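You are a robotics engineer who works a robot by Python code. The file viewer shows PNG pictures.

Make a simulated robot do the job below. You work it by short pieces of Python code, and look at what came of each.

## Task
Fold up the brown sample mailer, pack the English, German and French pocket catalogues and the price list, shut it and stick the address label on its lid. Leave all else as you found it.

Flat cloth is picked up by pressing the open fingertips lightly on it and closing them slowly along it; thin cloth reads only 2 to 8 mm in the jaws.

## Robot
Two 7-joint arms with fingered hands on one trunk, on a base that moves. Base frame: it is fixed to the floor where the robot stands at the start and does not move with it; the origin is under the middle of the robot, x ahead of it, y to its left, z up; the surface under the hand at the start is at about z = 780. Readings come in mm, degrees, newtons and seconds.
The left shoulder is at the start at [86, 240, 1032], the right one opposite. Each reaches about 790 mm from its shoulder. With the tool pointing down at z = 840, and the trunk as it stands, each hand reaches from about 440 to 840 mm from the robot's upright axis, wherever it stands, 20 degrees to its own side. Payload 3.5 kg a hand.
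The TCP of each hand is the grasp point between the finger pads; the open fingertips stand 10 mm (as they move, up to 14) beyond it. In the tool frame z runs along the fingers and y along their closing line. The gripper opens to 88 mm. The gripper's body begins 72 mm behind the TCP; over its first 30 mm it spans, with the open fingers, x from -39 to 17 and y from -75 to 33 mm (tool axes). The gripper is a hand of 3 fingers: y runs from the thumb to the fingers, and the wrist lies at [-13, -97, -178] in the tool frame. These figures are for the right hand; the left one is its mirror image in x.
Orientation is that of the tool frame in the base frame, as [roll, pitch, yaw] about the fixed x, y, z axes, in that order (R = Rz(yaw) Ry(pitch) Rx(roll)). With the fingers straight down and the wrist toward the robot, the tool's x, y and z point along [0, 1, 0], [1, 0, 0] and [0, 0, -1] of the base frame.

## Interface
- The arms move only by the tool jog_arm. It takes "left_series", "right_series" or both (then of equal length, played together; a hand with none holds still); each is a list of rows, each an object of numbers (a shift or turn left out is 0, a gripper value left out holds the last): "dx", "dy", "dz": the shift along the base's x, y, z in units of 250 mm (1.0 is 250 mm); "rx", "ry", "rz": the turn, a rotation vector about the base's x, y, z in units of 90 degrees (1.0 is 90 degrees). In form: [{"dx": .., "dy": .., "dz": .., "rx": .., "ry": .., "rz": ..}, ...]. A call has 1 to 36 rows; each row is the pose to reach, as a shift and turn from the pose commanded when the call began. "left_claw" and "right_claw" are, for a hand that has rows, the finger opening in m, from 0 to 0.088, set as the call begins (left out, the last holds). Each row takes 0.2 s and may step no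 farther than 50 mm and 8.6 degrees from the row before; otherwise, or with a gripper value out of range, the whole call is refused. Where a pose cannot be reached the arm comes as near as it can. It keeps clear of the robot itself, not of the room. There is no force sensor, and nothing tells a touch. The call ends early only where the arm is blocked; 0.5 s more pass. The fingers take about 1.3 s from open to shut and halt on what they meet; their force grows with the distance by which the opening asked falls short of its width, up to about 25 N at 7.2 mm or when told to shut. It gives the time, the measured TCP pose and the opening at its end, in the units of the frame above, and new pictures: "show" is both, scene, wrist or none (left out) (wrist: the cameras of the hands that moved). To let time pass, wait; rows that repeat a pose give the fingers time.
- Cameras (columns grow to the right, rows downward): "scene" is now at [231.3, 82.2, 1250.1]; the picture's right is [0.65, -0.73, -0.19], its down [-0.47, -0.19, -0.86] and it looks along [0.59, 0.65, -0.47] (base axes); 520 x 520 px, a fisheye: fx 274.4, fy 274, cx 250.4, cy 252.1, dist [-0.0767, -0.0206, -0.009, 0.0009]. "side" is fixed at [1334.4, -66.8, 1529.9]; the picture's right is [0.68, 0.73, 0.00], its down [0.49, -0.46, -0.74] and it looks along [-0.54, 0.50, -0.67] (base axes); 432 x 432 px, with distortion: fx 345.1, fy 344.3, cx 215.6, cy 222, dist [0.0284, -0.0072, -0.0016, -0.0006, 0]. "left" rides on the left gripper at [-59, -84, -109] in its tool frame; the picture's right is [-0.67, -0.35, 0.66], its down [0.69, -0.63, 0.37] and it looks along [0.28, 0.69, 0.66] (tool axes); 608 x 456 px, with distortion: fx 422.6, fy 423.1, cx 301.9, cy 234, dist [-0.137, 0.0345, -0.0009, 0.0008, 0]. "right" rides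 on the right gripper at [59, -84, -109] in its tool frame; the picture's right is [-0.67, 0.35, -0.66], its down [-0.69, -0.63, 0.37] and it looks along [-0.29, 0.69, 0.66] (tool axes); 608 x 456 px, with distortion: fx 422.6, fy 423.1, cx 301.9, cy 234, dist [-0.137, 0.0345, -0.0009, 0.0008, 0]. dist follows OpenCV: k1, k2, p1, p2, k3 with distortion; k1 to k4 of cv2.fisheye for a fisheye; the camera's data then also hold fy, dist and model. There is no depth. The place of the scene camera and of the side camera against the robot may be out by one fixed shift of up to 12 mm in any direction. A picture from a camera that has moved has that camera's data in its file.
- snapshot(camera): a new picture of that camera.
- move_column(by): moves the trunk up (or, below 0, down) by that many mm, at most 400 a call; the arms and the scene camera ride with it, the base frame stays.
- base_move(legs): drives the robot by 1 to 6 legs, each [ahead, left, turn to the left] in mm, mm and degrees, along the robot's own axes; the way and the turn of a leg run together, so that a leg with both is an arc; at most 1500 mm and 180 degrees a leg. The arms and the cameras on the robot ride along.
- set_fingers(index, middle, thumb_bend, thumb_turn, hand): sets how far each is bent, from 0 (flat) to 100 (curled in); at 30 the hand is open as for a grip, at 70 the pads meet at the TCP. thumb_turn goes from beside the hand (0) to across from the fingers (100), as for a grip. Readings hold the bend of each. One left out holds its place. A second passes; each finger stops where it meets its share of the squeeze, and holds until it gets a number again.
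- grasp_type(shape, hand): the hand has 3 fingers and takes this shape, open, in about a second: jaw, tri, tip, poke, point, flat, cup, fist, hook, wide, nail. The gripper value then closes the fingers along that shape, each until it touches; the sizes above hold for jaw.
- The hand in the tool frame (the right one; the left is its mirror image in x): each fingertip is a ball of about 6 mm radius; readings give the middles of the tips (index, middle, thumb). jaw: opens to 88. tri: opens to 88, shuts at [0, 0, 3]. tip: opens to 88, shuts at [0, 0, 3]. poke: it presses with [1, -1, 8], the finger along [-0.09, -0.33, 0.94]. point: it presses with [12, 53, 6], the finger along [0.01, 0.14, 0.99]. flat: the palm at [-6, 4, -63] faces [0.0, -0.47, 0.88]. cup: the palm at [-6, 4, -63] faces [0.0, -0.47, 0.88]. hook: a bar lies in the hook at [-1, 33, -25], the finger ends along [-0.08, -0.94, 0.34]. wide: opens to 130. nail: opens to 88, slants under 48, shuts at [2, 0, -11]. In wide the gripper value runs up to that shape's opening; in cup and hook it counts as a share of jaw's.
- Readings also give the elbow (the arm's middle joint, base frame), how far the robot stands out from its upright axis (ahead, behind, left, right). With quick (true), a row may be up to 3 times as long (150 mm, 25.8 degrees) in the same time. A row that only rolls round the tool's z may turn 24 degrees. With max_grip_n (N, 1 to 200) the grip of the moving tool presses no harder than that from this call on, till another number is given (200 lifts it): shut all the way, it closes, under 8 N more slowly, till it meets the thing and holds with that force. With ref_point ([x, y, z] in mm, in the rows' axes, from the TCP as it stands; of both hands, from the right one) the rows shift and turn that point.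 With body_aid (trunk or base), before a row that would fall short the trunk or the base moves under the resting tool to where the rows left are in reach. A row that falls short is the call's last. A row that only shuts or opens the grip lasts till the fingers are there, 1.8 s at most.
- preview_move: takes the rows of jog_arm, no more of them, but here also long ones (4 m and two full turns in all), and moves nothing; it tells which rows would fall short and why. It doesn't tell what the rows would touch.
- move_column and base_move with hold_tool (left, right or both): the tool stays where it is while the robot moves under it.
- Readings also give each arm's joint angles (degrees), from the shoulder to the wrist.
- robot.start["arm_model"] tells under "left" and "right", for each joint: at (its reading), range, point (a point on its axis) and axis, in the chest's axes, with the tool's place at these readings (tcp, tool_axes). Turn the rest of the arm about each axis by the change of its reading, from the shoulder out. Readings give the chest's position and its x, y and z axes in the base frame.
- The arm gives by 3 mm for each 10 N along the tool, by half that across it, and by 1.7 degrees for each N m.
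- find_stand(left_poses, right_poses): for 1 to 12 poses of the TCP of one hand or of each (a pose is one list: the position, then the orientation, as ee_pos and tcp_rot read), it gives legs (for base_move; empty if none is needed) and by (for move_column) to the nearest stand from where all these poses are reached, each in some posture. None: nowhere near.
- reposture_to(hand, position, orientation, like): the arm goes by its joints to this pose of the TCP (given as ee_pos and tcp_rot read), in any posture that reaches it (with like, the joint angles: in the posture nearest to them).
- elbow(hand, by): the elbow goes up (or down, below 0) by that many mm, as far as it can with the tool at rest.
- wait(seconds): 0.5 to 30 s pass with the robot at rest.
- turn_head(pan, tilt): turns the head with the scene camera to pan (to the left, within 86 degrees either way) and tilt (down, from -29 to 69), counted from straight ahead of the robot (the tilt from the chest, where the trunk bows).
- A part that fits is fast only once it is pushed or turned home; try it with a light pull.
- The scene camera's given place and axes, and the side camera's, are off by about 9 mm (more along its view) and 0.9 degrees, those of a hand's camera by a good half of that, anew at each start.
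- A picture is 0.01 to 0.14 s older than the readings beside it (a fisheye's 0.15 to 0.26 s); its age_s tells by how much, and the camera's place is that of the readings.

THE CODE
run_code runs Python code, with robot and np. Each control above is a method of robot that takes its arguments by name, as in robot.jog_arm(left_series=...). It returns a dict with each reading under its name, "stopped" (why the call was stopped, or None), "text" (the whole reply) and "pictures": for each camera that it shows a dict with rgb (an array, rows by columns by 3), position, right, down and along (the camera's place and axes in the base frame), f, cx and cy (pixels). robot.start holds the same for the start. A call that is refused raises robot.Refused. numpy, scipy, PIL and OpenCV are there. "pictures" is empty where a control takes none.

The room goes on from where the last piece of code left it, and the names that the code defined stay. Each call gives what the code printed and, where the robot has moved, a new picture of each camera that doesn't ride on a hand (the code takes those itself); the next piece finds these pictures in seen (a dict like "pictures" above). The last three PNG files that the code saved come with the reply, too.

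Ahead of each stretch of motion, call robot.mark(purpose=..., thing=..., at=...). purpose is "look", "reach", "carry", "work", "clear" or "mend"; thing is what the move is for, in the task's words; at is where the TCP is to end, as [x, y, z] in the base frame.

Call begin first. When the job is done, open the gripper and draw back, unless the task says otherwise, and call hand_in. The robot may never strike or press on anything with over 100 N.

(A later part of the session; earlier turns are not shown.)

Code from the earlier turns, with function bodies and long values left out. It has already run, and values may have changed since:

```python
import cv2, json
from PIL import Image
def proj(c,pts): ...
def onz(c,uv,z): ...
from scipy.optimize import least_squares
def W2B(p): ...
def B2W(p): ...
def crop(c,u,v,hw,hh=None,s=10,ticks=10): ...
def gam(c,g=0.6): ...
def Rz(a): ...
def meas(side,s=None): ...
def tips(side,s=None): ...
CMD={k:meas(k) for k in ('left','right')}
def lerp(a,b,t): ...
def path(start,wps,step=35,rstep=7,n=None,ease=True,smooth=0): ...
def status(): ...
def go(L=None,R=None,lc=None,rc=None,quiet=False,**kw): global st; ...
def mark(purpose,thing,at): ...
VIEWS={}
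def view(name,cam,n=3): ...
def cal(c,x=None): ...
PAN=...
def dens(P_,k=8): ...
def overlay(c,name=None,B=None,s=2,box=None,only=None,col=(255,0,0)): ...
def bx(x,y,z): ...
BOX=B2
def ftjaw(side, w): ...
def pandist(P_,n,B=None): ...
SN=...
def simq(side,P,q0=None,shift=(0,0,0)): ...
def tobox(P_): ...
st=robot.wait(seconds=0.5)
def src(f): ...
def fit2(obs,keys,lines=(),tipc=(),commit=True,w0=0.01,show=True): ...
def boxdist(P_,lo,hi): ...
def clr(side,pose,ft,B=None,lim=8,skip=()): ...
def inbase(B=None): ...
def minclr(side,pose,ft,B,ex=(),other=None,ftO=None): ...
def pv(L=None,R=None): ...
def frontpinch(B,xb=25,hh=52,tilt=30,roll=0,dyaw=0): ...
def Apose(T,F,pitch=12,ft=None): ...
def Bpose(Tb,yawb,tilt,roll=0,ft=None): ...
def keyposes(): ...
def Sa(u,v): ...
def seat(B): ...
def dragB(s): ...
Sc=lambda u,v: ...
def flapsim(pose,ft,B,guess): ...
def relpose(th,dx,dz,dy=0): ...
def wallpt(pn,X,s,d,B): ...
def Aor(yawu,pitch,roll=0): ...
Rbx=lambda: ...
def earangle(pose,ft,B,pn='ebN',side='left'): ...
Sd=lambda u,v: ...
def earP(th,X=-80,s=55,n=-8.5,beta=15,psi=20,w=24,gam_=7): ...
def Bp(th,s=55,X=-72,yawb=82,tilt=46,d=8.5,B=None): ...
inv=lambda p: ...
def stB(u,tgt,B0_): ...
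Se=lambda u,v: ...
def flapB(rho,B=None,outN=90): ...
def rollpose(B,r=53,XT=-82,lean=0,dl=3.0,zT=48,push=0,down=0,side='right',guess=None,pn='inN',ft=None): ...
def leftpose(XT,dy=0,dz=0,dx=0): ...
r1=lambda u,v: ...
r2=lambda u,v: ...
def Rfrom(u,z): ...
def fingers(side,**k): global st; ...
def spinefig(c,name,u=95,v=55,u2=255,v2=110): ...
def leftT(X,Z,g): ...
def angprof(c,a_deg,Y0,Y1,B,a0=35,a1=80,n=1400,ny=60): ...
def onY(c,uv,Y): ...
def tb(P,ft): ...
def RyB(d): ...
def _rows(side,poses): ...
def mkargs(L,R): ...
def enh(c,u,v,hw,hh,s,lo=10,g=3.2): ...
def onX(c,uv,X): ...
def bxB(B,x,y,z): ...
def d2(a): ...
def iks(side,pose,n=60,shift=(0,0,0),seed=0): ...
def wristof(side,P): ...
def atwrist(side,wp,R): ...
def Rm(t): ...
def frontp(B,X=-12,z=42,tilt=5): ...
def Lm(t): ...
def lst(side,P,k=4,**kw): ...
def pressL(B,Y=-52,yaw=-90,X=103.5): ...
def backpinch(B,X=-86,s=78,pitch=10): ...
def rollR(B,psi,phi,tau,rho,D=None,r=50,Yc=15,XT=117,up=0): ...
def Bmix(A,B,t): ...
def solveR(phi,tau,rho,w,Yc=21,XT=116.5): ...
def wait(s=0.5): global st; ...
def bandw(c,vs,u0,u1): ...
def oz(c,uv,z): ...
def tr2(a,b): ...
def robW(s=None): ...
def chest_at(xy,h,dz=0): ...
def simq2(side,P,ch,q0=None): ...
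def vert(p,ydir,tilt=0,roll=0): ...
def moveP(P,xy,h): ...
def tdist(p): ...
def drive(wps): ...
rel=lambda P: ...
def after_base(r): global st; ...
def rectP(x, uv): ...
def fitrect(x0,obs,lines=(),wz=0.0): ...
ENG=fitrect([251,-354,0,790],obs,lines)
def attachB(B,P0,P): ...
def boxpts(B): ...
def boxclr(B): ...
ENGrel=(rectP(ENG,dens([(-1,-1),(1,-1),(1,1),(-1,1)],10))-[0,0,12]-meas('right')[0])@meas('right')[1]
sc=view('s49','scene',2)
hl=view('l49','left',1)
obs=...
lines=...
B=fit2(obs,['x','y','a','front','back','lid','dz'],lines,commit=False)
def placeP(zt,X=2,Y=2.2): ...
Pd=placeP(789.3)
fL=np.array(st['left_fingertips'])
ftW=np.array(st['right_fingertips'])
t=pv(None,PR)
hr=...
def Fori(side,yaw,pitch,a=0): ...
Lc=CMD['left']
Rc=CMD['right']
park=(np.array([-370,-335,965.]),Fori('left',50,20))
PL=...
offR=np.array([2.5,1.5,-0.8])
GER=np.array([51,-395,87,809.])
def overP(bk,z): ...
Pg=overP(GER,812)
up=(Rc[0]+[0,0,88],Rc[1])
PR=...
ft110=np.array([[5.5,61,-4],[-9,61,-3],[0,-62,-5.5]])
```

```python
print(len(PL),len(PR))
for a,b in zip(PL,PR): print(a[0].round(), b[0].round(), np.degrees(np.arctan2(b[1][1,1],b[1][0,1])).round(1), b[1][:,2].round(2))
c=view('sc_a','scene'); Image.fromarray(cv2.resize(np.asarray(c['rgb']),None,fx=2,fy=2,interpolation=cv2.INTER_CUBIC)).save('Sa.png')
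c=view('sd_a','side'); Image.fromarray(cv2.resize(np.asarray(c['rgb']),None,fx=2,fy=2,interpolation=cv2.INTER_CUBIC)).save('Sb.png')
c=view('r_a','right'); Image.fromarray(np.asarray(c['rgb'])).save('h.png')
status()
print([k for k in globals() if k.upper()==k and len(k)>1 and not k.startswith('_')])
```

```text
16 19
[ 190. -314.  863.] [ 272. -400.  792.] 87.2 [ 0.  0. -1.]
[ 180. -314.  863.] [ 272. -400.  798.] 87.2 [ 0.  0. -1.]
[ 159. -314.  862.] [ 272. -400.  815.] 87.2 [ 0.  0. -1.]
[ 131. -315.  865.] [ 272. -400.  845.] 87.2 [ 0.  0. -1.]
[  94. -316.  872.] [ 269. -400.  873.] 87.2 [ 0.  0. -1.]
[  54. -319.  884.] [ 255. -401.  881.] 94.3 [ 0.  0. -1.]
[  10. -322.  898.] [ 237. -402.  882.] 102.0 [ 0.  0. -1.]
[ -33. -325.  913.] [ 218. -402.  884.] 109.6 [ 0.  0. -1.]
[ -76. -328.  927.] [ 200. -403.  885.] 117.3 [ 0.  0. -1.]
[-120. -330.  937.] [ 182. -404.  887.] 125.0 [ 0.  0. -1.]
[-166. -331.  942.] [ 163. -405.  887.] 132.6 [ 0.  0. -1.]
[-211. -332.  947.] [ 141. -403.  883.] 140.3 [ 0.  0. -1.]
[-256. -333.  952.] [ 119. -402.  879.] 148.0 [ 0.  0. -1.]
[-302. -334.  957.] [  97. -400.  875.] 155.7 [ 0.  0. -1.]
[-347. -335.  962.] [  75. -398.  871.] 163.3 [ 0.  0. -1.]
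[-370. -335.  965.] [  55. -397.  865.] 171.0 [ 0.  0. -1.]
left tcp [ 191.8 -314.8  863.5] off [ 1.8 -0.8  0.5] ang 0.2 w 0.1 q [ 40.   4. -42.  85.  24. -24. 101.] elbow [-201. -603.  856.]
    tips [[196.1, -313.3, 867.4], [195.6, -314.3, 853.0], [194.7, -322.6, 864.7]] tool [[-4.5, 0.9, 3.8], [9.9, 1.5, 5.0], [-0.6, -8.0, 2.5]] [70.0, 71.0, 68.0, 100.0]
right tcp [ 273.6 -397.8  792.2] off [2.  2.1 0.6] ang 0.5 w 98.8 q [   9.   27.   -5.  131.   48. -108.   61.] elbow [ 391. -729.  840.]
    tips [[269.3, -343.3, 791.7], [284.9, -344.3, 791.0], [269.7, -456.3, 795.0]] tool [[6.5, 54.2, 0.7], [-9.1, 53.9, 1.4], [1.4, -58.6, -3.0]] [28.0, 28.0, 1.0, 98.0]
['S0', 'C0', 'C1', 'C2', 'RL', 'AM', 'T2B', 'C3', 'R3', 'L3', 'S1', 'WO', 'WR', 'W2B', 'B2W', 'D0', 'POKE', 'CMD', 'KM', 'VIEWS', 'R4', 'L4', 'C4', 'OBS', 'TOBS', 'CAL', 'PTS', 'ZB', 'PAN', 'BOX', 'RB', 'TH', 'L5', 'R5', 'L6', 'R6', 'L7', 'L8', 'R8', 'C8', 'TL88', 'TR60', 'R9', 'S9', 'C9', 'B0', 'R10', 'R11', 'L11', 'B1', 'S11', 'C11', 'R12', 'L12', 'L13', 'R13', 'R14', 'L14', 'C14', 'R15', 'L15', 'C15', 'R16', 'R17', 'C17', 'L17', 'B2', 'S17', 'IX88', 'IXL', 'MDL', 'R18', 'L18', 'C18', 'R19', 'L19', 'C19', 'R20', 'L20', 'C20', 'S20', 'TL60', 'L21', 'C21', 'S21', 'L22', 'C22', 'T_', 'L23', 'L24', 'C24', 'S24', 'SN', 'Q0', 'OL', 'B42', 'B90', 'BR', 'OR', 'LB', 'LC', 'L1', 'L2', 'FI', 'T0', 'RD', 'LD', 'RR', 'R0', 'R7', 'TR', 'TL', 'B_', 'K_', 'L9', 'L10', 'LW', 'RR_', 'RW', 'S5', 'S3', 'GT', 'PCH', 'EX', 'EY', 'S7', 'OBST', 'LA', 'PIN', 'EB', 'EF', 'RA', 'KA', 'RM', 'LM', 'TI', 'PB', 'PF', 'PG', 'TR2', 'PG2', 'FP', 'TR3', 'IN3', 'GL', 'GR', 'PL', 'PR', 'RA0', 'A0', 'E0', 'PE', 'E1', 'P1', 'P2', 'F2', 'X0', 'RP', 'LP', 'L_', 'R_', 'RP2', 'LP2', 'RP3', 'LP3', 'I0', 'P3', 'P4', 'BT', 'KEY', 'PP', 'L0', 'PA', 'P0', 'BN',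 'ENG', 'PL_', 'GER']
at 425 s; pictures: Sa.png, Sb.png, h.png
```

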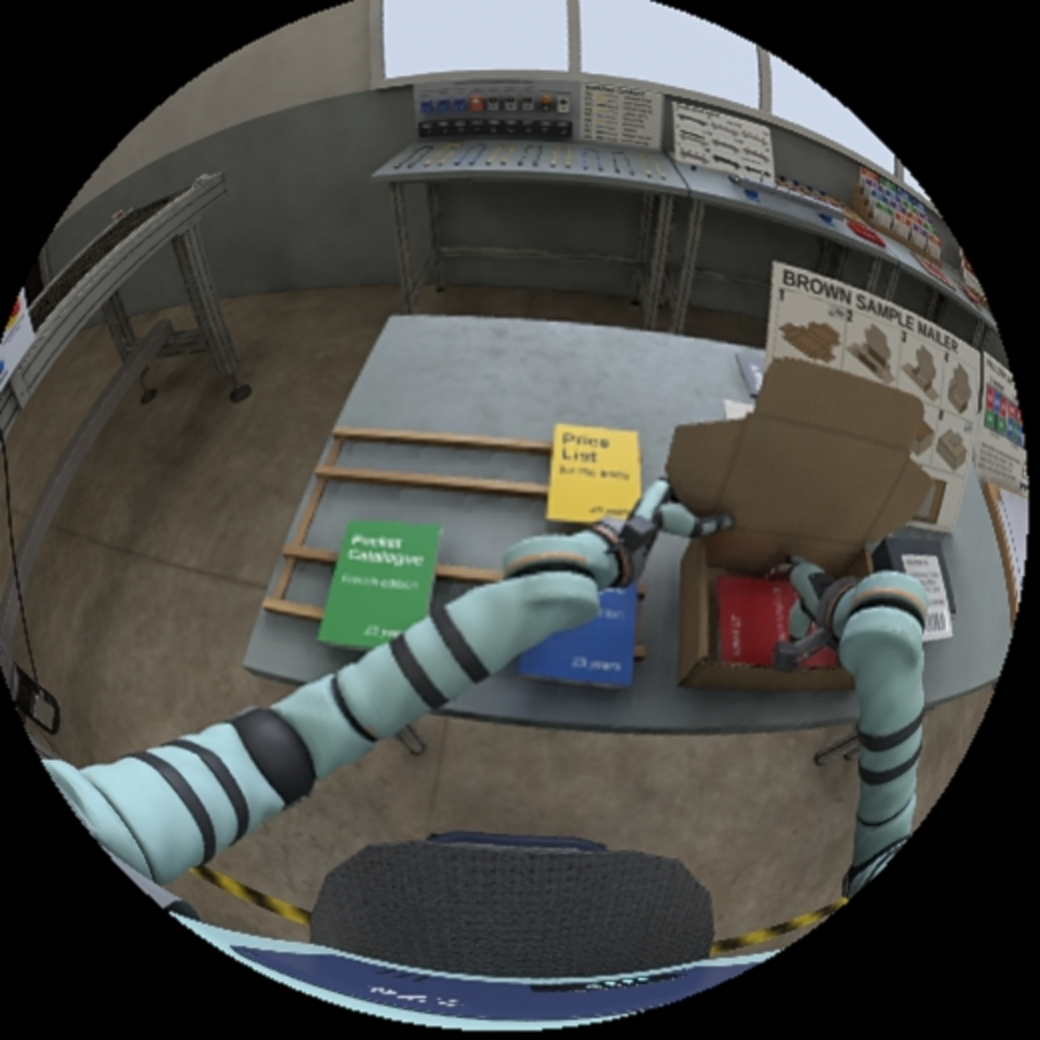

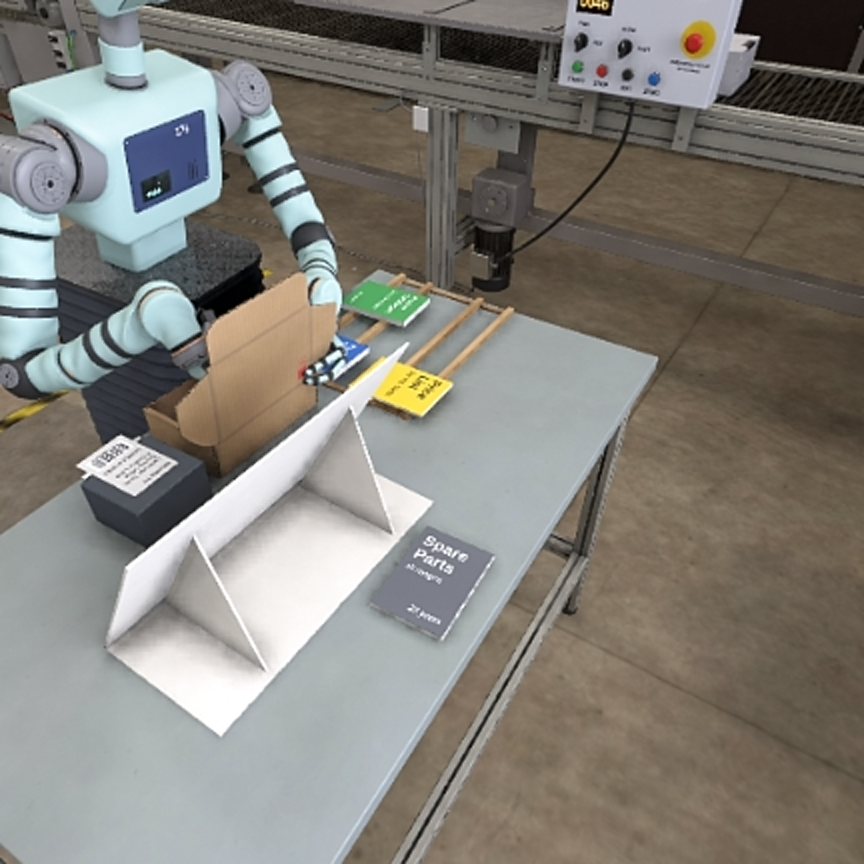

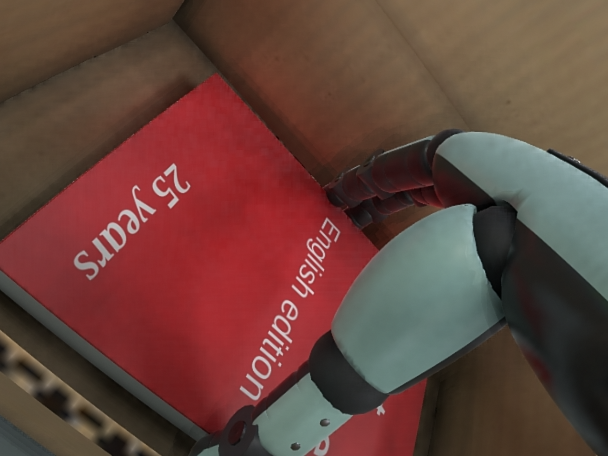

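```python
print(GER)
mark('reach','German pocket catalogue',[51,-395,812])
r=go(PL,PR[:16],lc=36,rc=109); print(r['stopped'])
c=view('r_g','right'); Image.fromarray(np.asarray(c['rgb'])).save('h.png')
```

```text
[  51. -395.   87.  809.]
  >> left joints allow a turn about the tool's z of: [340.0, -120.0]
  >> right joints allow a turn about the tool's z of: [80.0, -250.0]
left tcp [-369.3 -333.2  965.5] off [0.7 1.8 0.5] ang 0.2 w 35.3 q [ -5.  58.  14. 125.  40. -42. 122.] elbow [-480. -802.  957.]
    tips [[-385.1, -314.9, 969.3], [-388.1, -317.7, 956.0], [-349.9, -347.5, 964.7]] tool [[-4.9, 23.8, 2.4], [9.0, 24.3, 3.2], [0.2, -24.1, 1.6]] [54.0, 54.0, 55.0, 100.0]
right tcp [  57.9 -396.1  862.6] off [ 3.   0.8 -2.3] ang 0.2 w 109.6 q [  39.   12.  -14.  113.   97. -129.   17.] elbow [ 289. -586.  862.]
    tips [[-2.5, -392.1, 866.7], [-0.7, -376.3, 865.8], [118.4, -406.2, 867.2]] tool [[5.5, 60.3, -3.9], [-10.4, 61.0, -3.0], [0.5, -61.3, -4.8]] [23.0, 23.0, 0.0, 100.0]
None
at 430 s; pictures: scene, side, h.png
```

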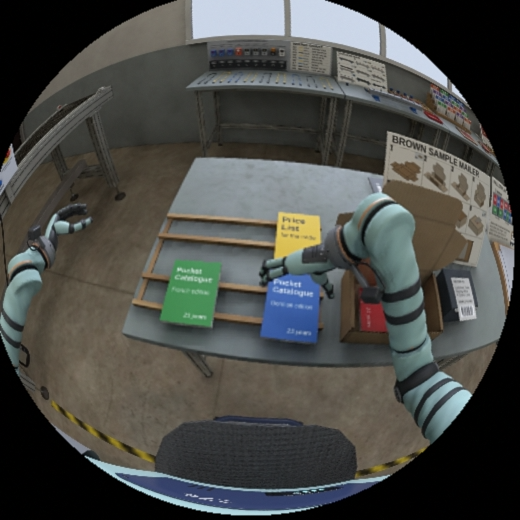

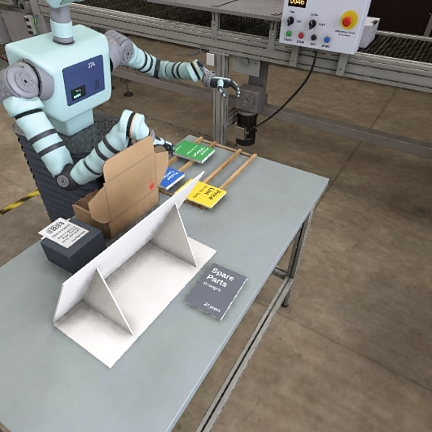

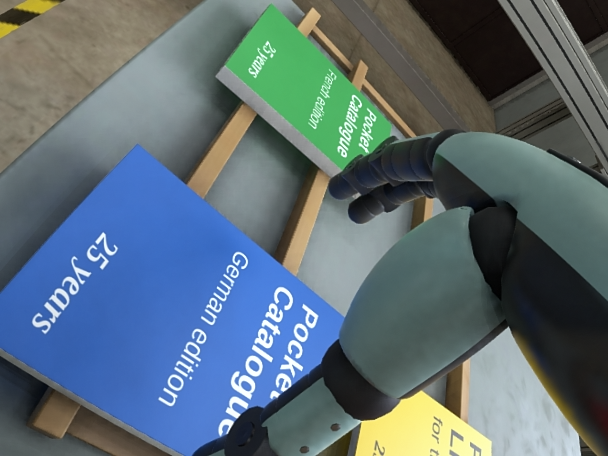

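```python
c=VIEWS['r_g']
def drawrect(c,xs,name,s=2):
    cc=cal(c); o=crop(c,304,228,304,228,s,ticks=50)
    for x in xs:
        for dz in (0,):
            P_=rectP(x,dens([(-1,-1),(1,-1),(1,1),(-1,1)],10)); uv=proj(cc,W2B(P_))*s
            for a,b in zip(uv,np.roll(uv,-1,0)):
                if max(np.abs(a).max(),np.abs(b).max())<5000: cv2.line(o,tuple((a*4).astype(int)),tuple((b*4).astype(int)),(255,0,0),1,cv2.LINE_AA,2)
    Image.fromarray(o).save(name)
FRE=np.array([-150.5,-379,87.6,809]); PRI=np.array([66.3,-215.9,88.6,802.5])
drawrect(c,[GER,FRE,PRI],'Sa.png')
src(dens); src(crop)
for k in [(-1,1),(-1,-1),(1,1),(1,-1)]: print(k,rectP(GER,k).round(),proj(cal(c),W2B(rectP(GER,k))).round())
```

```text
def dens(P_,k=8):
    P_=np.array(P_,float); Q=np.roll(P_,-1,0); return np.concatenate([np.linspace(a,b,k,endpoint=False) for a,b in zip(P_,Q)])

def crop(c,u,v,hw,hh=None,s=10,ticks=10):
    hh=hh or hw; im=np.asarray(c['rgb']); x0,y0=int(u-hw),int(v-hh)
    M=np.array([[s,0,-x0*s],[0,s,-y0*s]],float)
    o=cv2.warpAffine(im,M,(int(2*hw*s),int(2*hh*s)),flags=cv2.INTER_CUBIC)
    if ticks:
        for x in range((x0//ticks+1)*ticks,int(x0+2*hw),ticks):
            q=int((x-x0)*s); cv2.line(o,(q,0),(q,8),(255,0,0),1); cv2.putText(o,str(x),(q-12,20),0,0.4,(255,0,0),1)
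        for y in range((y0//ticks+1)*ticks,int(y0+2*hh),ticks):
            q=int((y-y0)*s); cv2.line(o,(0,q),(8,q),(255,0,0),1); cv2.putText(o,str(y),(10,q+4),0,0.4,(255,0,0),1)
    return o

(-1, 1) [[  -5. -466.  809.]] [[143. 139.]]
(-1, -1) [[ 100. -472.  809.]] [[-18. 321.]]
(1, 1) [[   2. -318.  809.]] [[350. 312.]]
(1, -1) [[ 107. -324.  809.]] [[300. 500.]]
at 430 s; pictures: Sa.png
```

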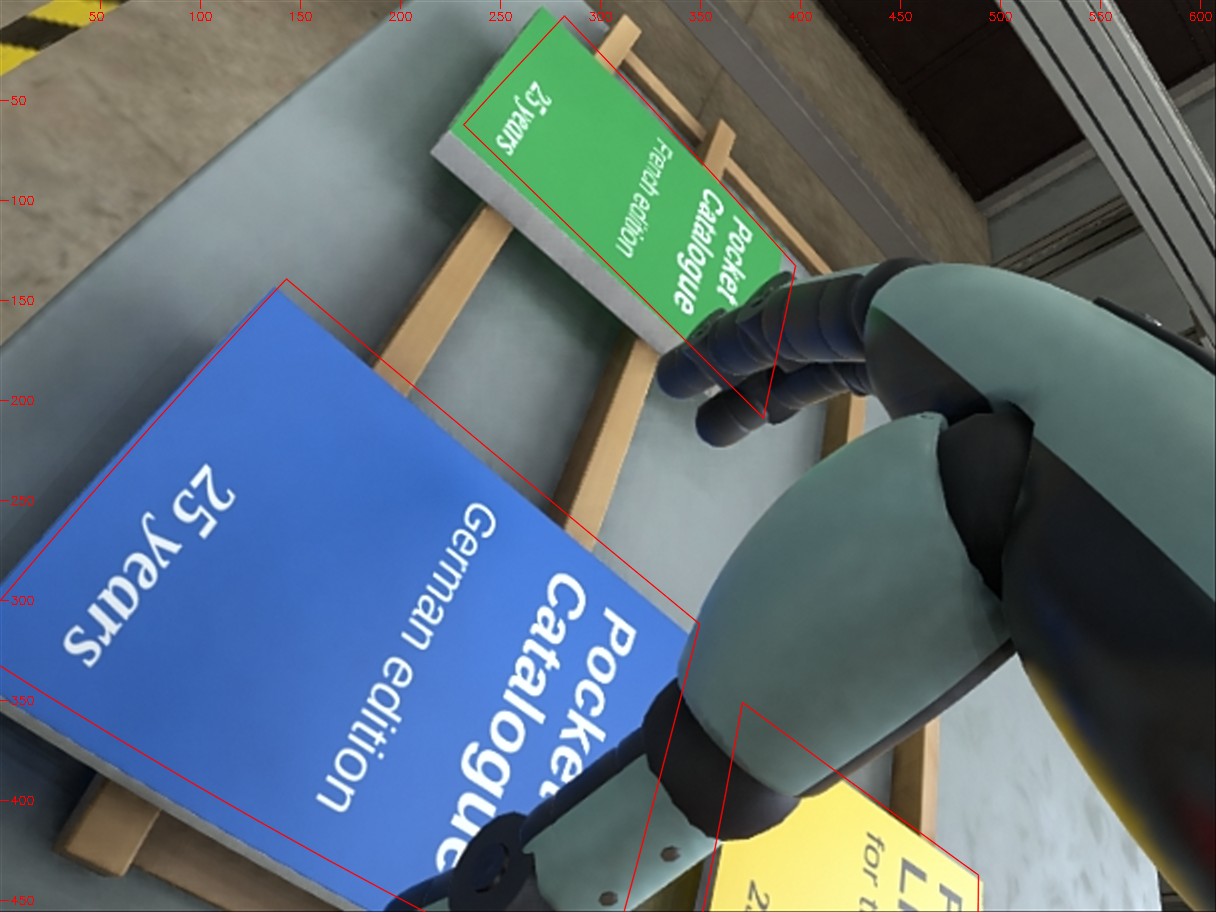

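```python
def colmask(c,col):
    hsv=cv2.cvtColor(np.asarray(c['rgb']).astype(np.uint8),cv2.COLOR_RGB2HSV); h,s,v=[hsv[...,i].astype(int) for i in range(3)]
    m={'blue':(h>103)&(h<120)&(s>115)&(v>90),'green':(h>55)&(h<80)&(s>90)&(v>80),'yellow':(h>18)&(h<34)&(s>110)&(v>150),'red':((h>170)|(h<5))&(s>150)&(v>70)}[col]
    m=m.astype(np.uint8); n,lab,stt,_=cv2.connectedComponentsWithStats(m); k=1+stt[1:,4].argmax(); m=(lab==k).astype(np.uint8)
    cs,_=cv2.findContours(m,cv2.RETR_EXTERNAL,cv2.CHAIN_APPROX_NONE); P_=max(cs,key=len)[:,0,:].astype(float)
    return P_[(P_[:,0]>1)&(P_[:,1]>1)&(P_[:,0]<m.shape[1]-2)&(P_[:,1]<m.shape[0]-2)]
def autorect(obs,x0,col,wz=0.0,gate=(14,6,3,2)):
    pts=[(cal(c),colmask(c,col)) for c in obs]; x=np.array(x0,float); ring=dens([(-1,-1),(1,-1),(1,1),(-1,1)],120)
    def res(x):
        o=[]
        for cc,P_ in pts:
            Q=proj(cc,W2B(rectP(x,ring))); Q=np.nan_to_num(Q,nan=1e4); T=np.roll(Q,-1,0)-Q; T/=np.linalg.norm(T,axis=1)[:,None]+1e-9
            i=((P_[:,None]-Q[None])**2).sum(2).argmin(1); e=P_-Q[i]; d=T[i,0]*e[:,1]-T[i,1]*e[:,0]
            o.append(np.where(np.linalg.norm(e,axis=1)>np.abs(d)+4,np.linalg.norm(e,axis=1),d))
        return np.concatenate(o)
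    for g in gate:
        k=np.abs(res(x))<g
        x=least_squares(lambda x:np.r_[res(x)[k],wz*(x[3]-x0[3])],x,loss='soft_l1',diff_step=1e-4).x
    r=res(x); print(col,x.round(1),'n',k.sum(),'of',len(r),'rms',r[k].std().round(2)); return x
G1=autorect([c],GER+[3,0,0,0],'blue',0); G2=autorect([c],GER+[3,0,0,0],'blue',30)
F1=autorect([c],FRE+[0,-6,0,0],'green',0); F2=autorect([c],FRE+[0,-6,0,0],'green',30)
drawrect(c,[G1,F1],'Sa.png'); print(ENG)
```

```text
blue [  55.2 -396.7   86.4  807.9] n 561 of 899 rms 0.43
blue [  55.2 -396.7   86.3  808.2] n 557 of 899 rms 0.42
green [-151.9 -384.8   91.3  806.7] n 327 of 370 rms 0.36
green [-148.3 -384.9   91.3  808.9] n 325 of 370 rms 0.4
[ 250.5 -350.5   -1.7  793. ]
at 430 s; pictures: Sa.png
```

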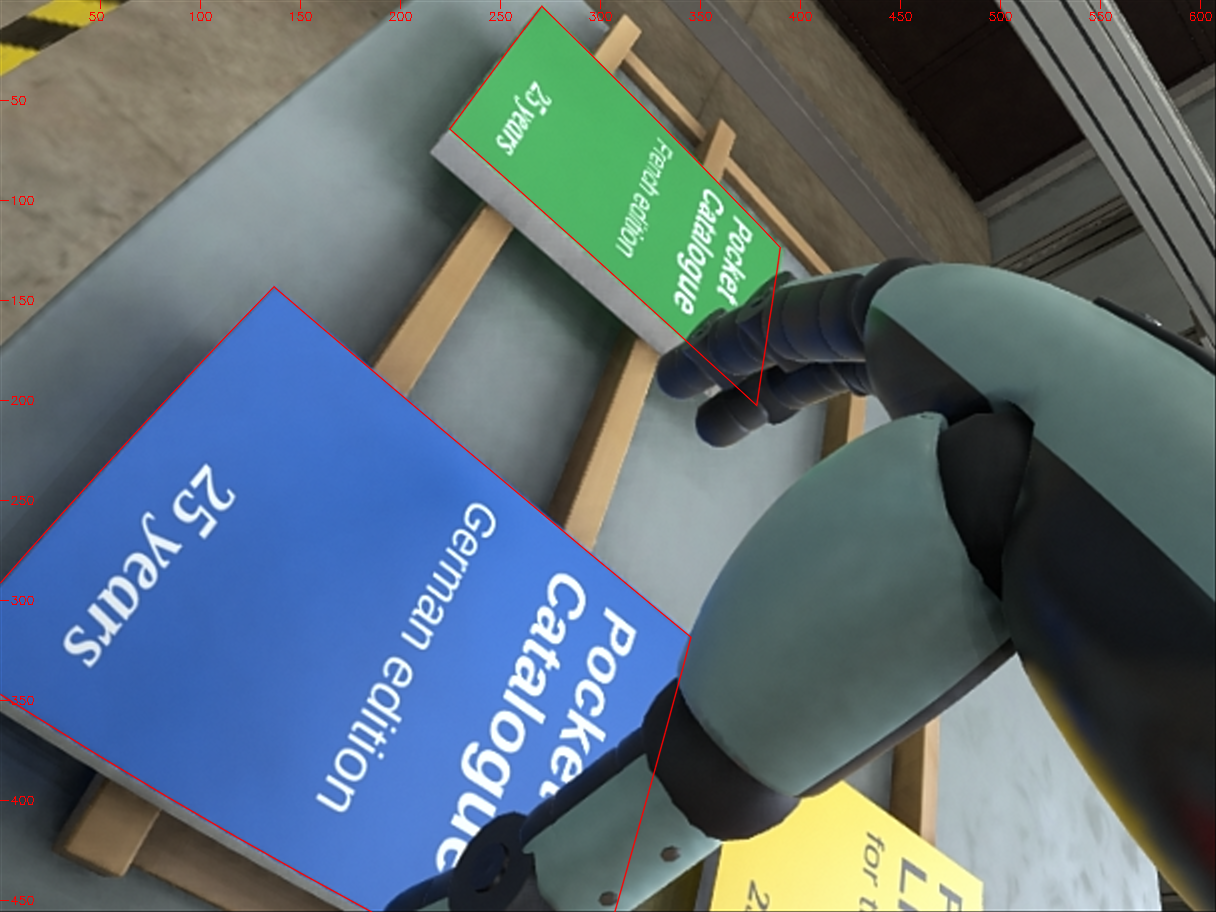

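```python
GER=G1.copy(); FRE=np.array([-150,-385,91.3,808.])
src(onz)
for uv in [(187,184),(203,196),(277,258),(294,272),(240,104),(255,115),(312,163),(325,172),(27,424),(62,438)]:
    print(uv,B2W(onz(cal(c),*uv,796)).round(1) if onz.__code__.co_argcount==4 else B2W(onz(cal(c),uv,796)).round(1))
offR=np.array([3,0.8,-2.0])
P=path(CMD['right'],[(*overP(GER,822),25),(*overP(GER,802),12)],step=25,rstep=5)
for p in P: print(p[0].round(1))
print(pv(None,P))
```

```text
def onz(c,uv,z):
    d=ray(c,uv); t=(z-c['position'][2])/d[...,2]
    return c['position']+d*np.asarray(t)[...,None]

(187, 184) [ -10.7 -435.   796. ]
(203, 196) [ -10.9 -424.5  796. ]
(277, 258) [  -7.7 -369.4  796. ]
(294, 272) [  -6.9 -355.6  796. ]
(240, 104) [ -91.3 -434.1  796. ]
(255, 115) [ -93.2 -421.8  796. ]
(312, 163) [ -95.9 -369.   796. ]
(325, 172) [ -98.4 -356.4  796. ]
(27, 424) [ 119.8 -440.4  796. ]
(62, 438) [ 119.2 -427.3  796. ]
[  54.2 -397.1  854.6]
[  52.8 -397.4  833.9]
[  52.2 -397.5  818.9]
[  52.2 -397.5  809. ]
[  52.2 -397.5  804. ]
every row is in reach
at 430 s; pictures: scene, side
```

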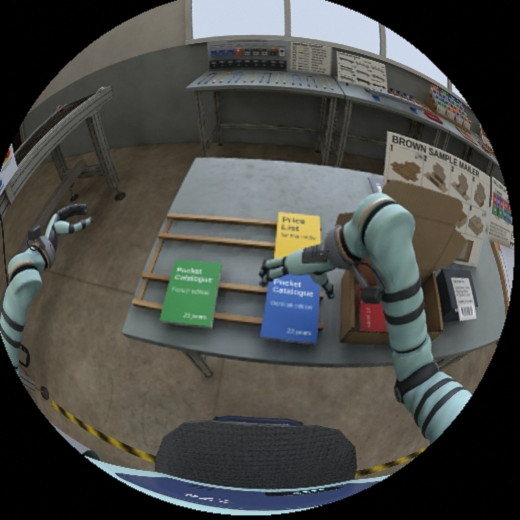

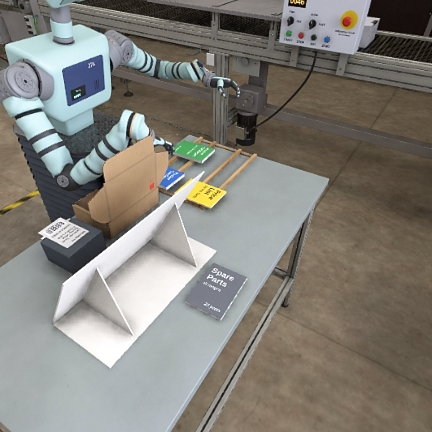

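```python
mark('reach','German pocket catalogue',[55,-397,802])
r=go(None,P,rc=120); print(r['stopped'])
c=view('r_g2','right'); G3=autorect([c],GER,'blue',0); drawrect(c,[G3],'Sa.png')
```

```text
>> right joints allow a turn about the tool's z of: [80.0, -240.0]
left tcp [-369.6 -333.2  965.2] off [0.4 1.8 0.2] ang 0.2 w 35.3 q [ -5.  58.  14. 125.  40. -42. 122.] elbow [-480. -802.  957.]
    tips [[-385.3, -314.9, 969.0], [-388.3, -317.7, 955.7], [-350.1, -347.5, 964.4]] tool [[-4.9, 23.8, 2.4], [9.0, 24.3, 3.2], [0.2, -24.1, 1.6]] [54.0, 54.0, 55.0, 100.0]
right tcp [  55.3 -394.2  802.5] off [ 3.1  3.3 -1.5] ang 0.4 w 122.3 q [  34.   13.  -18.  106.   90. -118.   -1.] elbow [ 295. -602.  849.]
    tips [[-10.3, -394.9, 810.9], [-10.5, -379.7, 809.5], [120.8, -399.0, 811.3]] tool [[4.5, 65.4, -8.5], [-10.7, 66.5, -7.1], [1.0, -65.7, -8.7]] [19.0, 19.0, 0.0, 100.0]
None
blue [  55.3 -397.3   86.4  808. ] n 650 of 960 rms 0.34
at 432 s; pictures: scene, side, Sa.png
```

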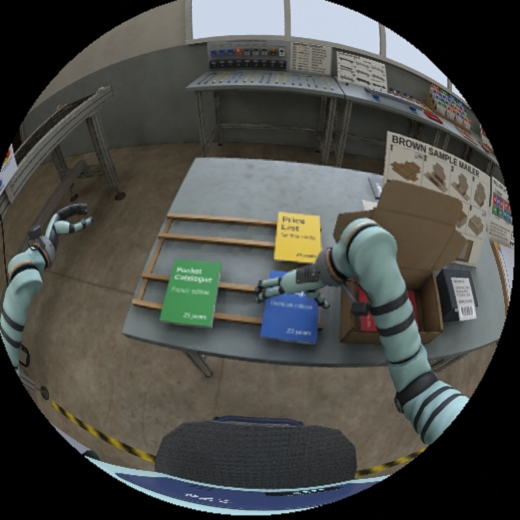

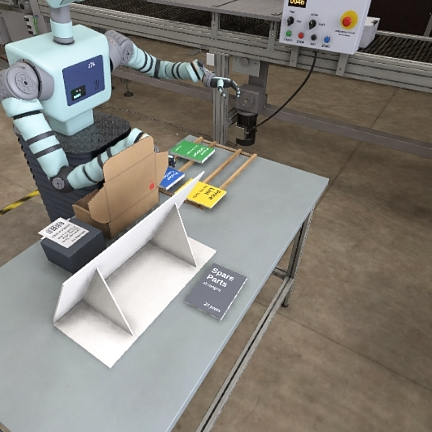

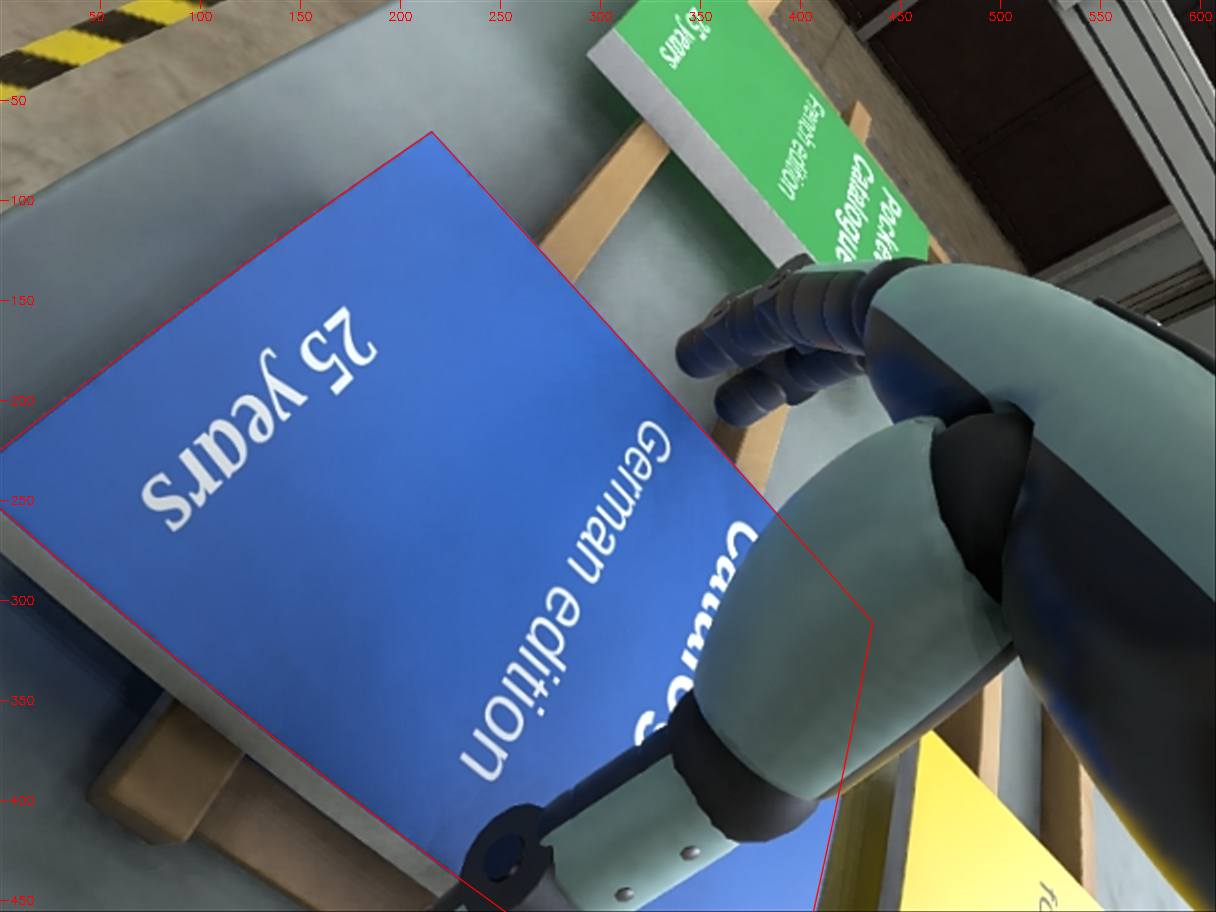

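```python
GER=G3.copy()
p0=CMD['right']; p1=(p0[0]+[-1,-3,-1.5],p0[1])
mark('reach','German pocket catalogue',[54,-397,801])
r=go(None,[p1]*4,rc=92); print(r['stopped'])
c=view('r_g3','right'); G4=autorect([c],GER,'blue',0); drawrect(c,[G4],'Sa.png')
c=view('sc_g3','scene'); E_=autorect([c],np.array([273,-398,-2.8,795]),'red',50); overlay(c,'Sb.png',s=5,box=(290,140,490,360))
print(ENGrel)
```

```text
>> right joints allow a turn about the tool's z of: [80.0, -240.0]
left tcp [-369.6 -333.   965.2] off [0.4 2.  0.2] ang 0.2 w 35.3 q [ -5.  58.  14. 125.  40. -42. 122.] elbow [-480. -802.  957.]
    tips [[-385.4, -314.7, 969.0], [-388.3, -317.5, 955.7], [-350.2, -347.3, 964.4]] tool [[-4.9, 23.8, 2.4], [9.0, 24.3, 3.2], [0.2, -24.1, 1.6]] [54.0, 54.0, 55.0, 100.0]
right tcp [  53.3 -399.1  800.5] off [ 2.2  1.4 -2. ] ang 0.6 w 101.3 q [  34.   13.  -18.  107.   90. -118.   -1.] elbow [ 296. -605.  854.]
    tips [[-1.7, -401.4, 801.6], [-0.0, -385.8, 799.5], [112.1, -403.0, 803.8]] tool [[5.2, 54.8, -0.9], [-10.4, 54.0, 1.2], [0.7, -58.9, -3.5]] [27.0, 27.0, 0.0, 100.0]
None
blue [  55.2 -395.9   86.5  807.9] n 611 of 849 rms 0.44
red [ 270.7 -408.4   -5.   795. ] n 41 of 52 rms 0.74
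[[ 74.5 -53.3   4.4]
 [ 59.7 -53.4   4.5]
 [ 44.9 -53.5   4.5]
 [ 30.1 -53.6   4.6]
 [ 15.3 -53.7   4.6]
 [  0.5 -53.8   4.7]
 [-14.3 -53.9   4.7]
 [-29.1 -53.9   4.8]
 [-43.9 -54.    4.8]
 [-58.7 -54.1   4.9]
 [-73.5 -54.2   4.9]
 [-73.5 -43.7   5. ]
 [-73.6 -33.2   5.1]
 [-73.7 -22.7   5.2]
 [-73.7 -12.2   5.4]
 [-73.8  -1.7   5.5]
 [-73.8   8.8   5.6]
 [-73.9  19.3   5.7]
 [-74.   29.8   5.8]
 [-74.   40.3   5.9]
 [-74.1  50.8   6. ]
 [-59.3  50.9   6. ]
 [-44.5  51.    5.9]
 [-29.7  51.1   5.9]
 [-14.9  51.1   5.8]
 [ -0.1  51.2   5.8]
 [ 14.7  51.3   5.7]
 [ 29.5  51.4   5.7]
 [ 44.3  51.5   5.6]
 [ 59.1  51.6   5.6]
 [ 73.9  51.7   5.5]
 [ 74.   41.2   5.4]
 [ 74.   30.7   5.3]
 [ 74.1  20.2   5.2]
 [ 74.1   9.7   5.1]
 [ 74.2  -0.8   5. ]
 [ 74.3 -11.3   4.9]
 [ 74.3 -21.8   4.7]
 [ 74.4 -32.3   4.6]
 [ 74.5 -42.8   4.5]]
at 433 s; pictures: scene, side, Sa.png, Sb.png
```

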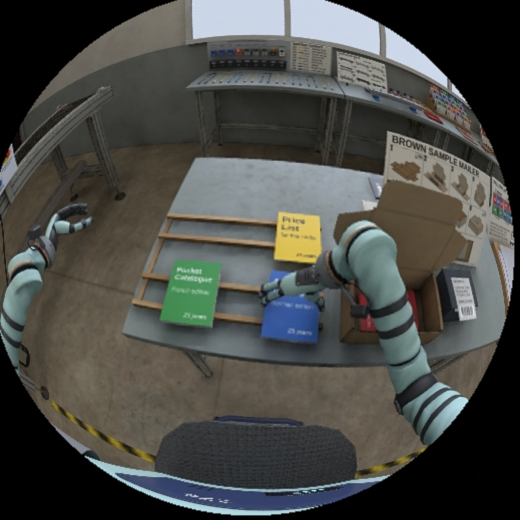

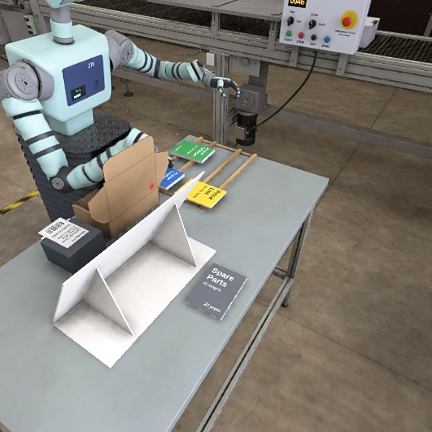

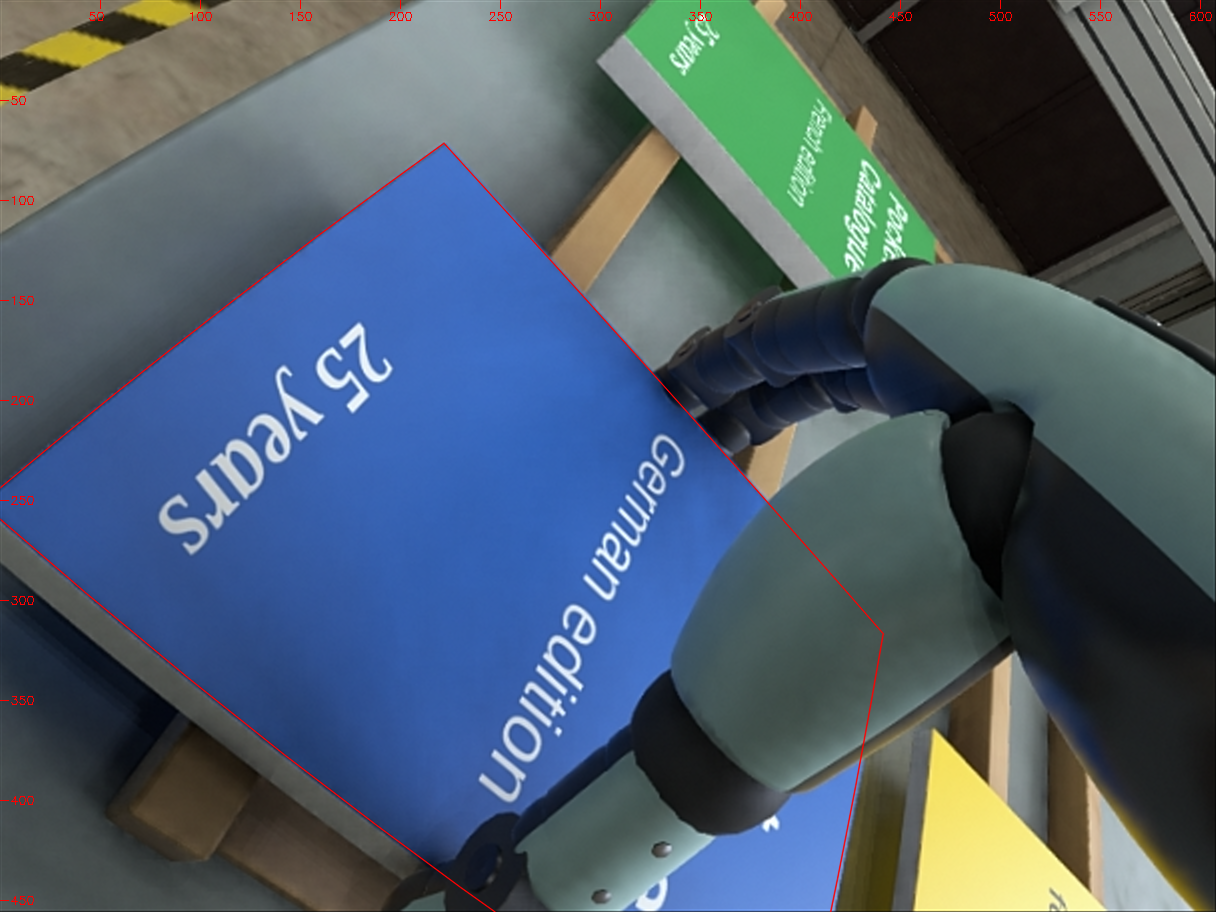

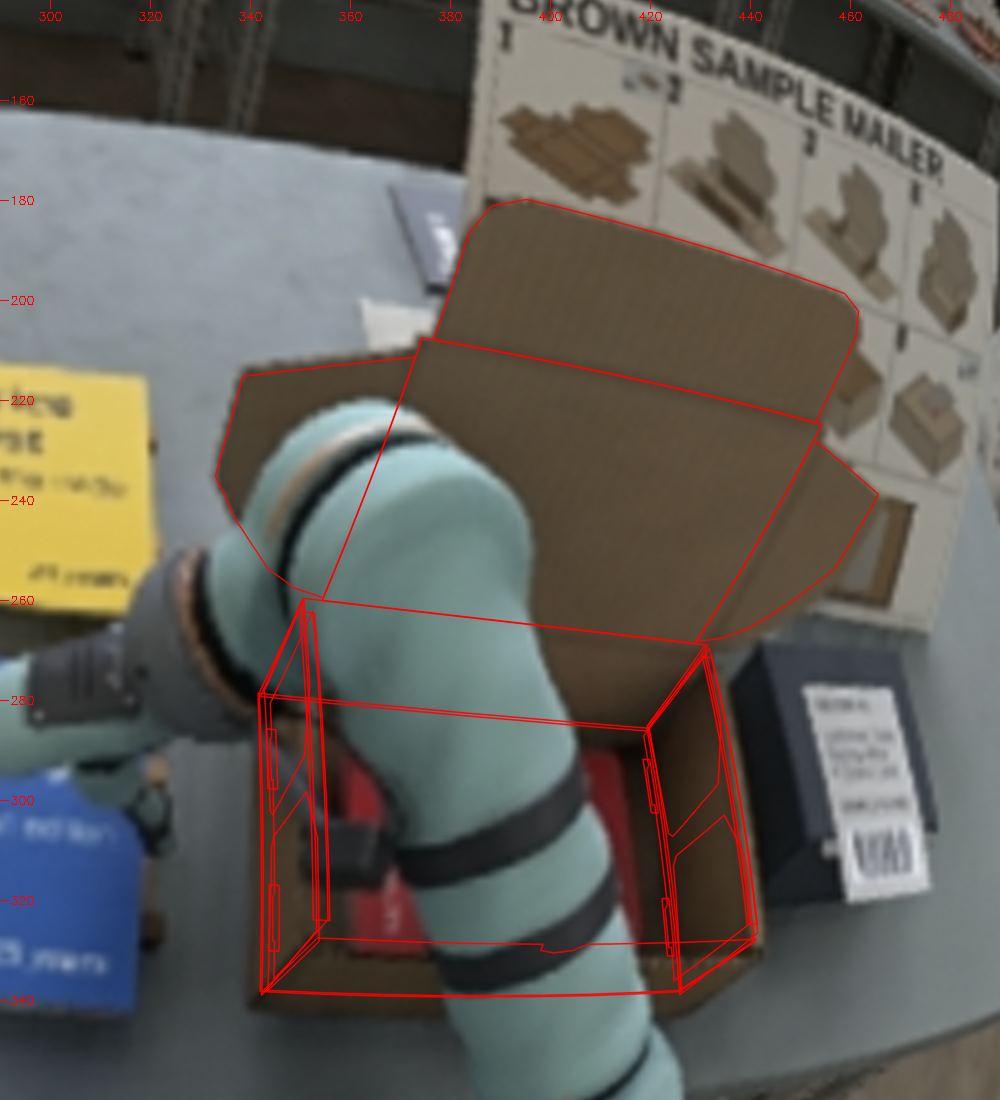

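```python
c=VIEWS['r_a']; E_=autorect([c],np.array([273,-398,-2.8,795]),'red',0); print(tobox(np.r_[E_[:2],E_[3]]))
drawrect(c,[E_],'Sa.png')
p,R=meas('right'); GERrel=(rectP(G4,dens([(-1,-1),(1,-1),(1,1),(-1,1)],10))-[0,0,12]-p)@R; print(GERrel.mean(0))
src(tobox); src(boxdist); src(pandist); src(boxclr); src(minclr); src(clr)
```

```text
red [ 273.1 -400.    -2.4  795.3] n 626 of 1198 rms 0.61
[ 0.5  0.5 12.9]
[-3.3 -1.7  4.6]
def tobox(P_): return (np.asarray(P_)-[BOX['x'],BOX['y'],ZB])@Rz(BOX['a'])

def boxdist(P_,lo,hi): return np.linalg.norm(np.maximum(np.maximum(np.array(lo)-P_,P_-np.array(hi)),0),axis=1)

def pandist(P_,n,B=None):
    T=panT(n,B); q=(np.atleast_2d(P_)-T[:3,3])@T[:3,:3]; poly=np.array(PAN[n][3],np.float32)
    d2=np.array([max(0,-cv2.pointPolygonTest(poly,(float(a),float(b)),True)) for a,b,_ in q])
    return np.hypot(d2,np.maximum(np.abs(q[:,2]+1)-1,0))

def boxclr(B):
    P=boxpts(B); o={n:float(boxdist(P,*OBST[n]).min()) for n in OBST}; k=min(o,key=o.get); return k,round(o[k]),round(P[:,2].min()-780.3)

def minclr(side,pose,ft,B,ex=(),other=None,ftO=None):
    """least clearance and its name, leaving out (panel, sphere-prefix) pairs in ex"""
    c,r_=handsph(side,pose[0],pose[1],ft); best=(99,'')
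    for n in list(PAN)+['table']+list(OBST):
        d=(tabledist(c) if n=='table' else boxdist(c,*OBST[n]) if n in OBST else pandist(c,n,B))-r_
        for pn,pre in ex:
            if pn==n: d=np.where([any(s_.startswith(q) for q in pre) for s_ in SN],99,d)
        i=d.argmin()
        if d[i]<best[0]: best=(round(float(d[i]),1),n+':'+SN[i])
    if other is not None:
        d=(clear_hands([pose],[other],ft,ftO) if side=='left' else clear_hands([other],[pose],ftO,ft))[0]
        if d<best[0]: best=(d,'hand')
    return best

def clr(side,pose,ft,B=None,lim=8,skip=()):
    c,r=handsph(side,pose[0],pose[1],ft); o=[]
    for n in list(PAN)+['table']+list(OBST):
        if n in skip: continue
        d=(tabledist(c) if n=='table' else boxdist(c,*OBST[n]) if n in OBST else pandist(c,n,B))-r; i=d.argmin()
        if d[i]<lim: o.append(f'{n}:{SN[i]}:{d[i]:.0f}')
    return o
at 433 s; pictures: Sa.png
```

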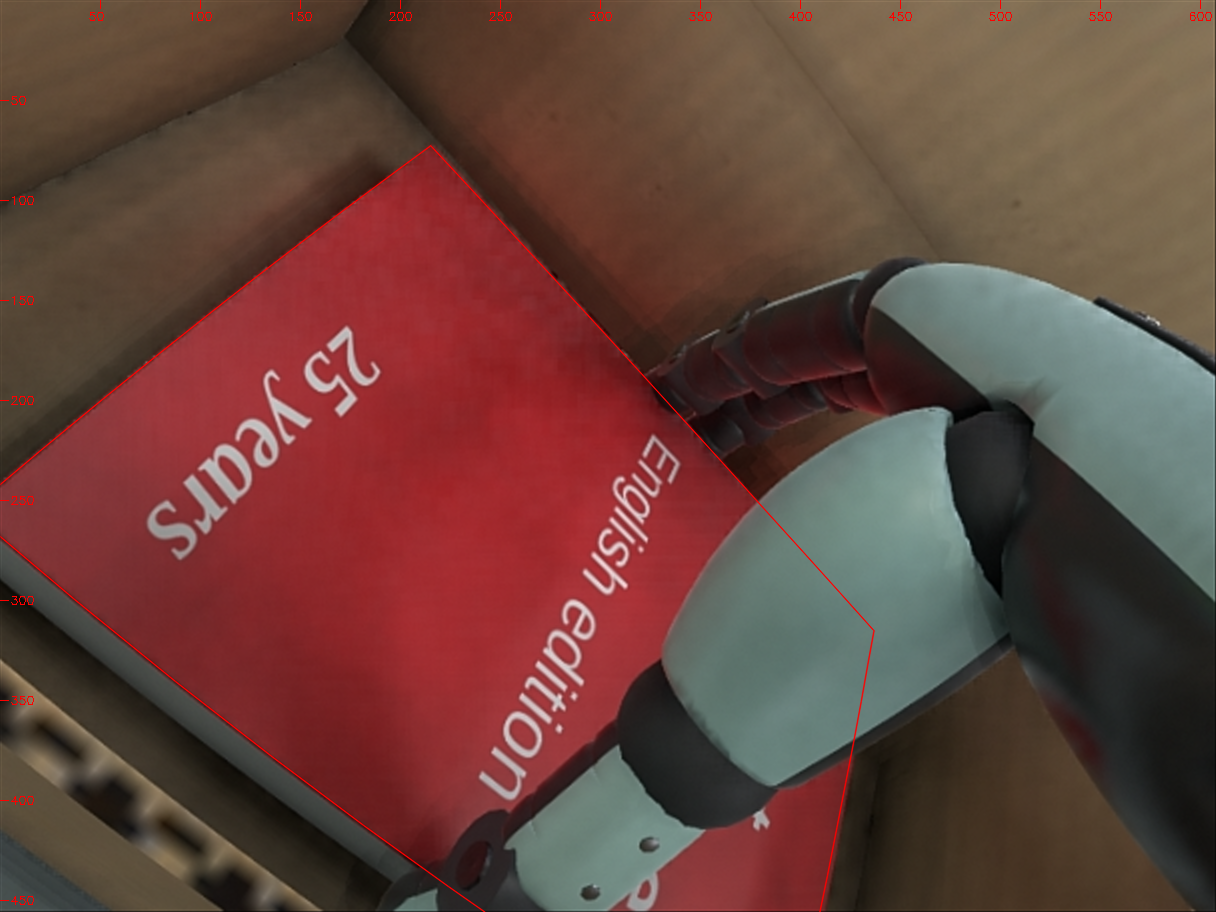

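```python
ENGin=E_.copy()
def chk(Ps,rel,side='right',skip=()):
    ft=np.array(st[side+'_fingertips'])
    for p,R in Ps:
        Q=(p+offR)+np.r_[rel,rel-[0,0,12]]@R.T
        d={n:float(pandist(Q,n).min()) for n in PAN if n!='base'}; k=min(d,key=d.get)
        print(p.round(),round(np.degrees(np.arctan2(R[1,1],R[0,1]))),'booklet',k,round(d[k]),'hand',minclr(side,(p+offR,R),ft,BOX,ex=[(n,SN) for n in skip]))
p0=CMD['right']; offR=np.array([2.3,1.6,-1.0]); yd=176.4
def carryP(p0,yd,zt,X,mid):
    return path(p0,[(p0[0]+[0,0,10],p0[1],7),(p0[0]+[0,-4,32],p0[1],16)]+mid+[(*placeP(876,X,0),30),(*placeP(zt+22,X),24),(*placeP(zt,X),11)],step=30,rstep=7.5,smooth=0.8)
PC=carryP(p0,yd,801,-2.8,[(*vert([62,-418,872],yd-8),26),(*vert([160,-428,886],yd-48),30),(*vert([245,-412,886],yd-84),30)])
chk(PC,GERrel,skip=('blue','rack')); print(len(PC),pv(None,PC))
```

```text
[  51. -401.  806.] 176 booklet outN 52 hand (17.4, 'table:m_tip')
[  51. -401.  815.] 176 booklet outN 52 hand (26.5, 'table:m_tip')
[  52. -404.  829.] 176 booklet dN 48 hand (40.8, 'table:m_tip')
[  55. -410.  849.] 173 booklet dN 35 hand (38.2, 'outN:t_tip')
[  65. -416.  867.] 168 booklet outN 30 hand (33.7, 'outN:t_tip')
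[  80. -420.  875.] 161 booklet spN 18 hand (27.2, 'spN:t_tip')
[  98. -422.  877.] 154 booklet spN 19 hand (21.8, 'spN:t_tip')
[ 116. -424.  880.] 146 booklet dN 17 hand (23.3, 'spN:t_tip')
[ 134. -425.  882.] 139 booklet dN 14 hand (28.8, 'front:t_tip')
[ 152. -427.  885.] 132 booklet lid 17 hand (30.3, 'front:t_tip')
[ 170. -426.  886.] 124 booklet lid 18 hand (28.1, 'spN:m_tip')
[ 187. -423.  886.] 117 booklet lid 19 hand (25.6, 'spN:m_tip')
[ 205. -420.  886.] 109 booklet lid 21 hand (29.9, 'spN:i_tip')
[ 222. -416.  886.] 102 booklet lid 24 hand (31.5, 'front:t_tip')
[ 240. -412.  885.] 95 booklet spN 27 hand (27.0, 'lid:m4')
[ 259. -406.  877.] 88 booklet front 27 hand (19.6, 'lid:i_tip')
[ 267. -401.  858.] 87 booklet front 21 hand (13.2, 'lid:i_tip')
[ 267. -400.  836.] 87 booklet back 20 hand (10.5, 'front:t_tip')
[ 268. -400.  819.] 87 booklet back 18 hand (9.4, 'back:i_tip')
[ 268. -400.  807.] 87 booklet back 18 hand (8.7, 'back:i_tip')
[ 268. -400.  802.] 87 booklet back 18 hand (8.4, 'back:i_tip')
21 every row is in reach
at 433 s; pictures: scene, side
```

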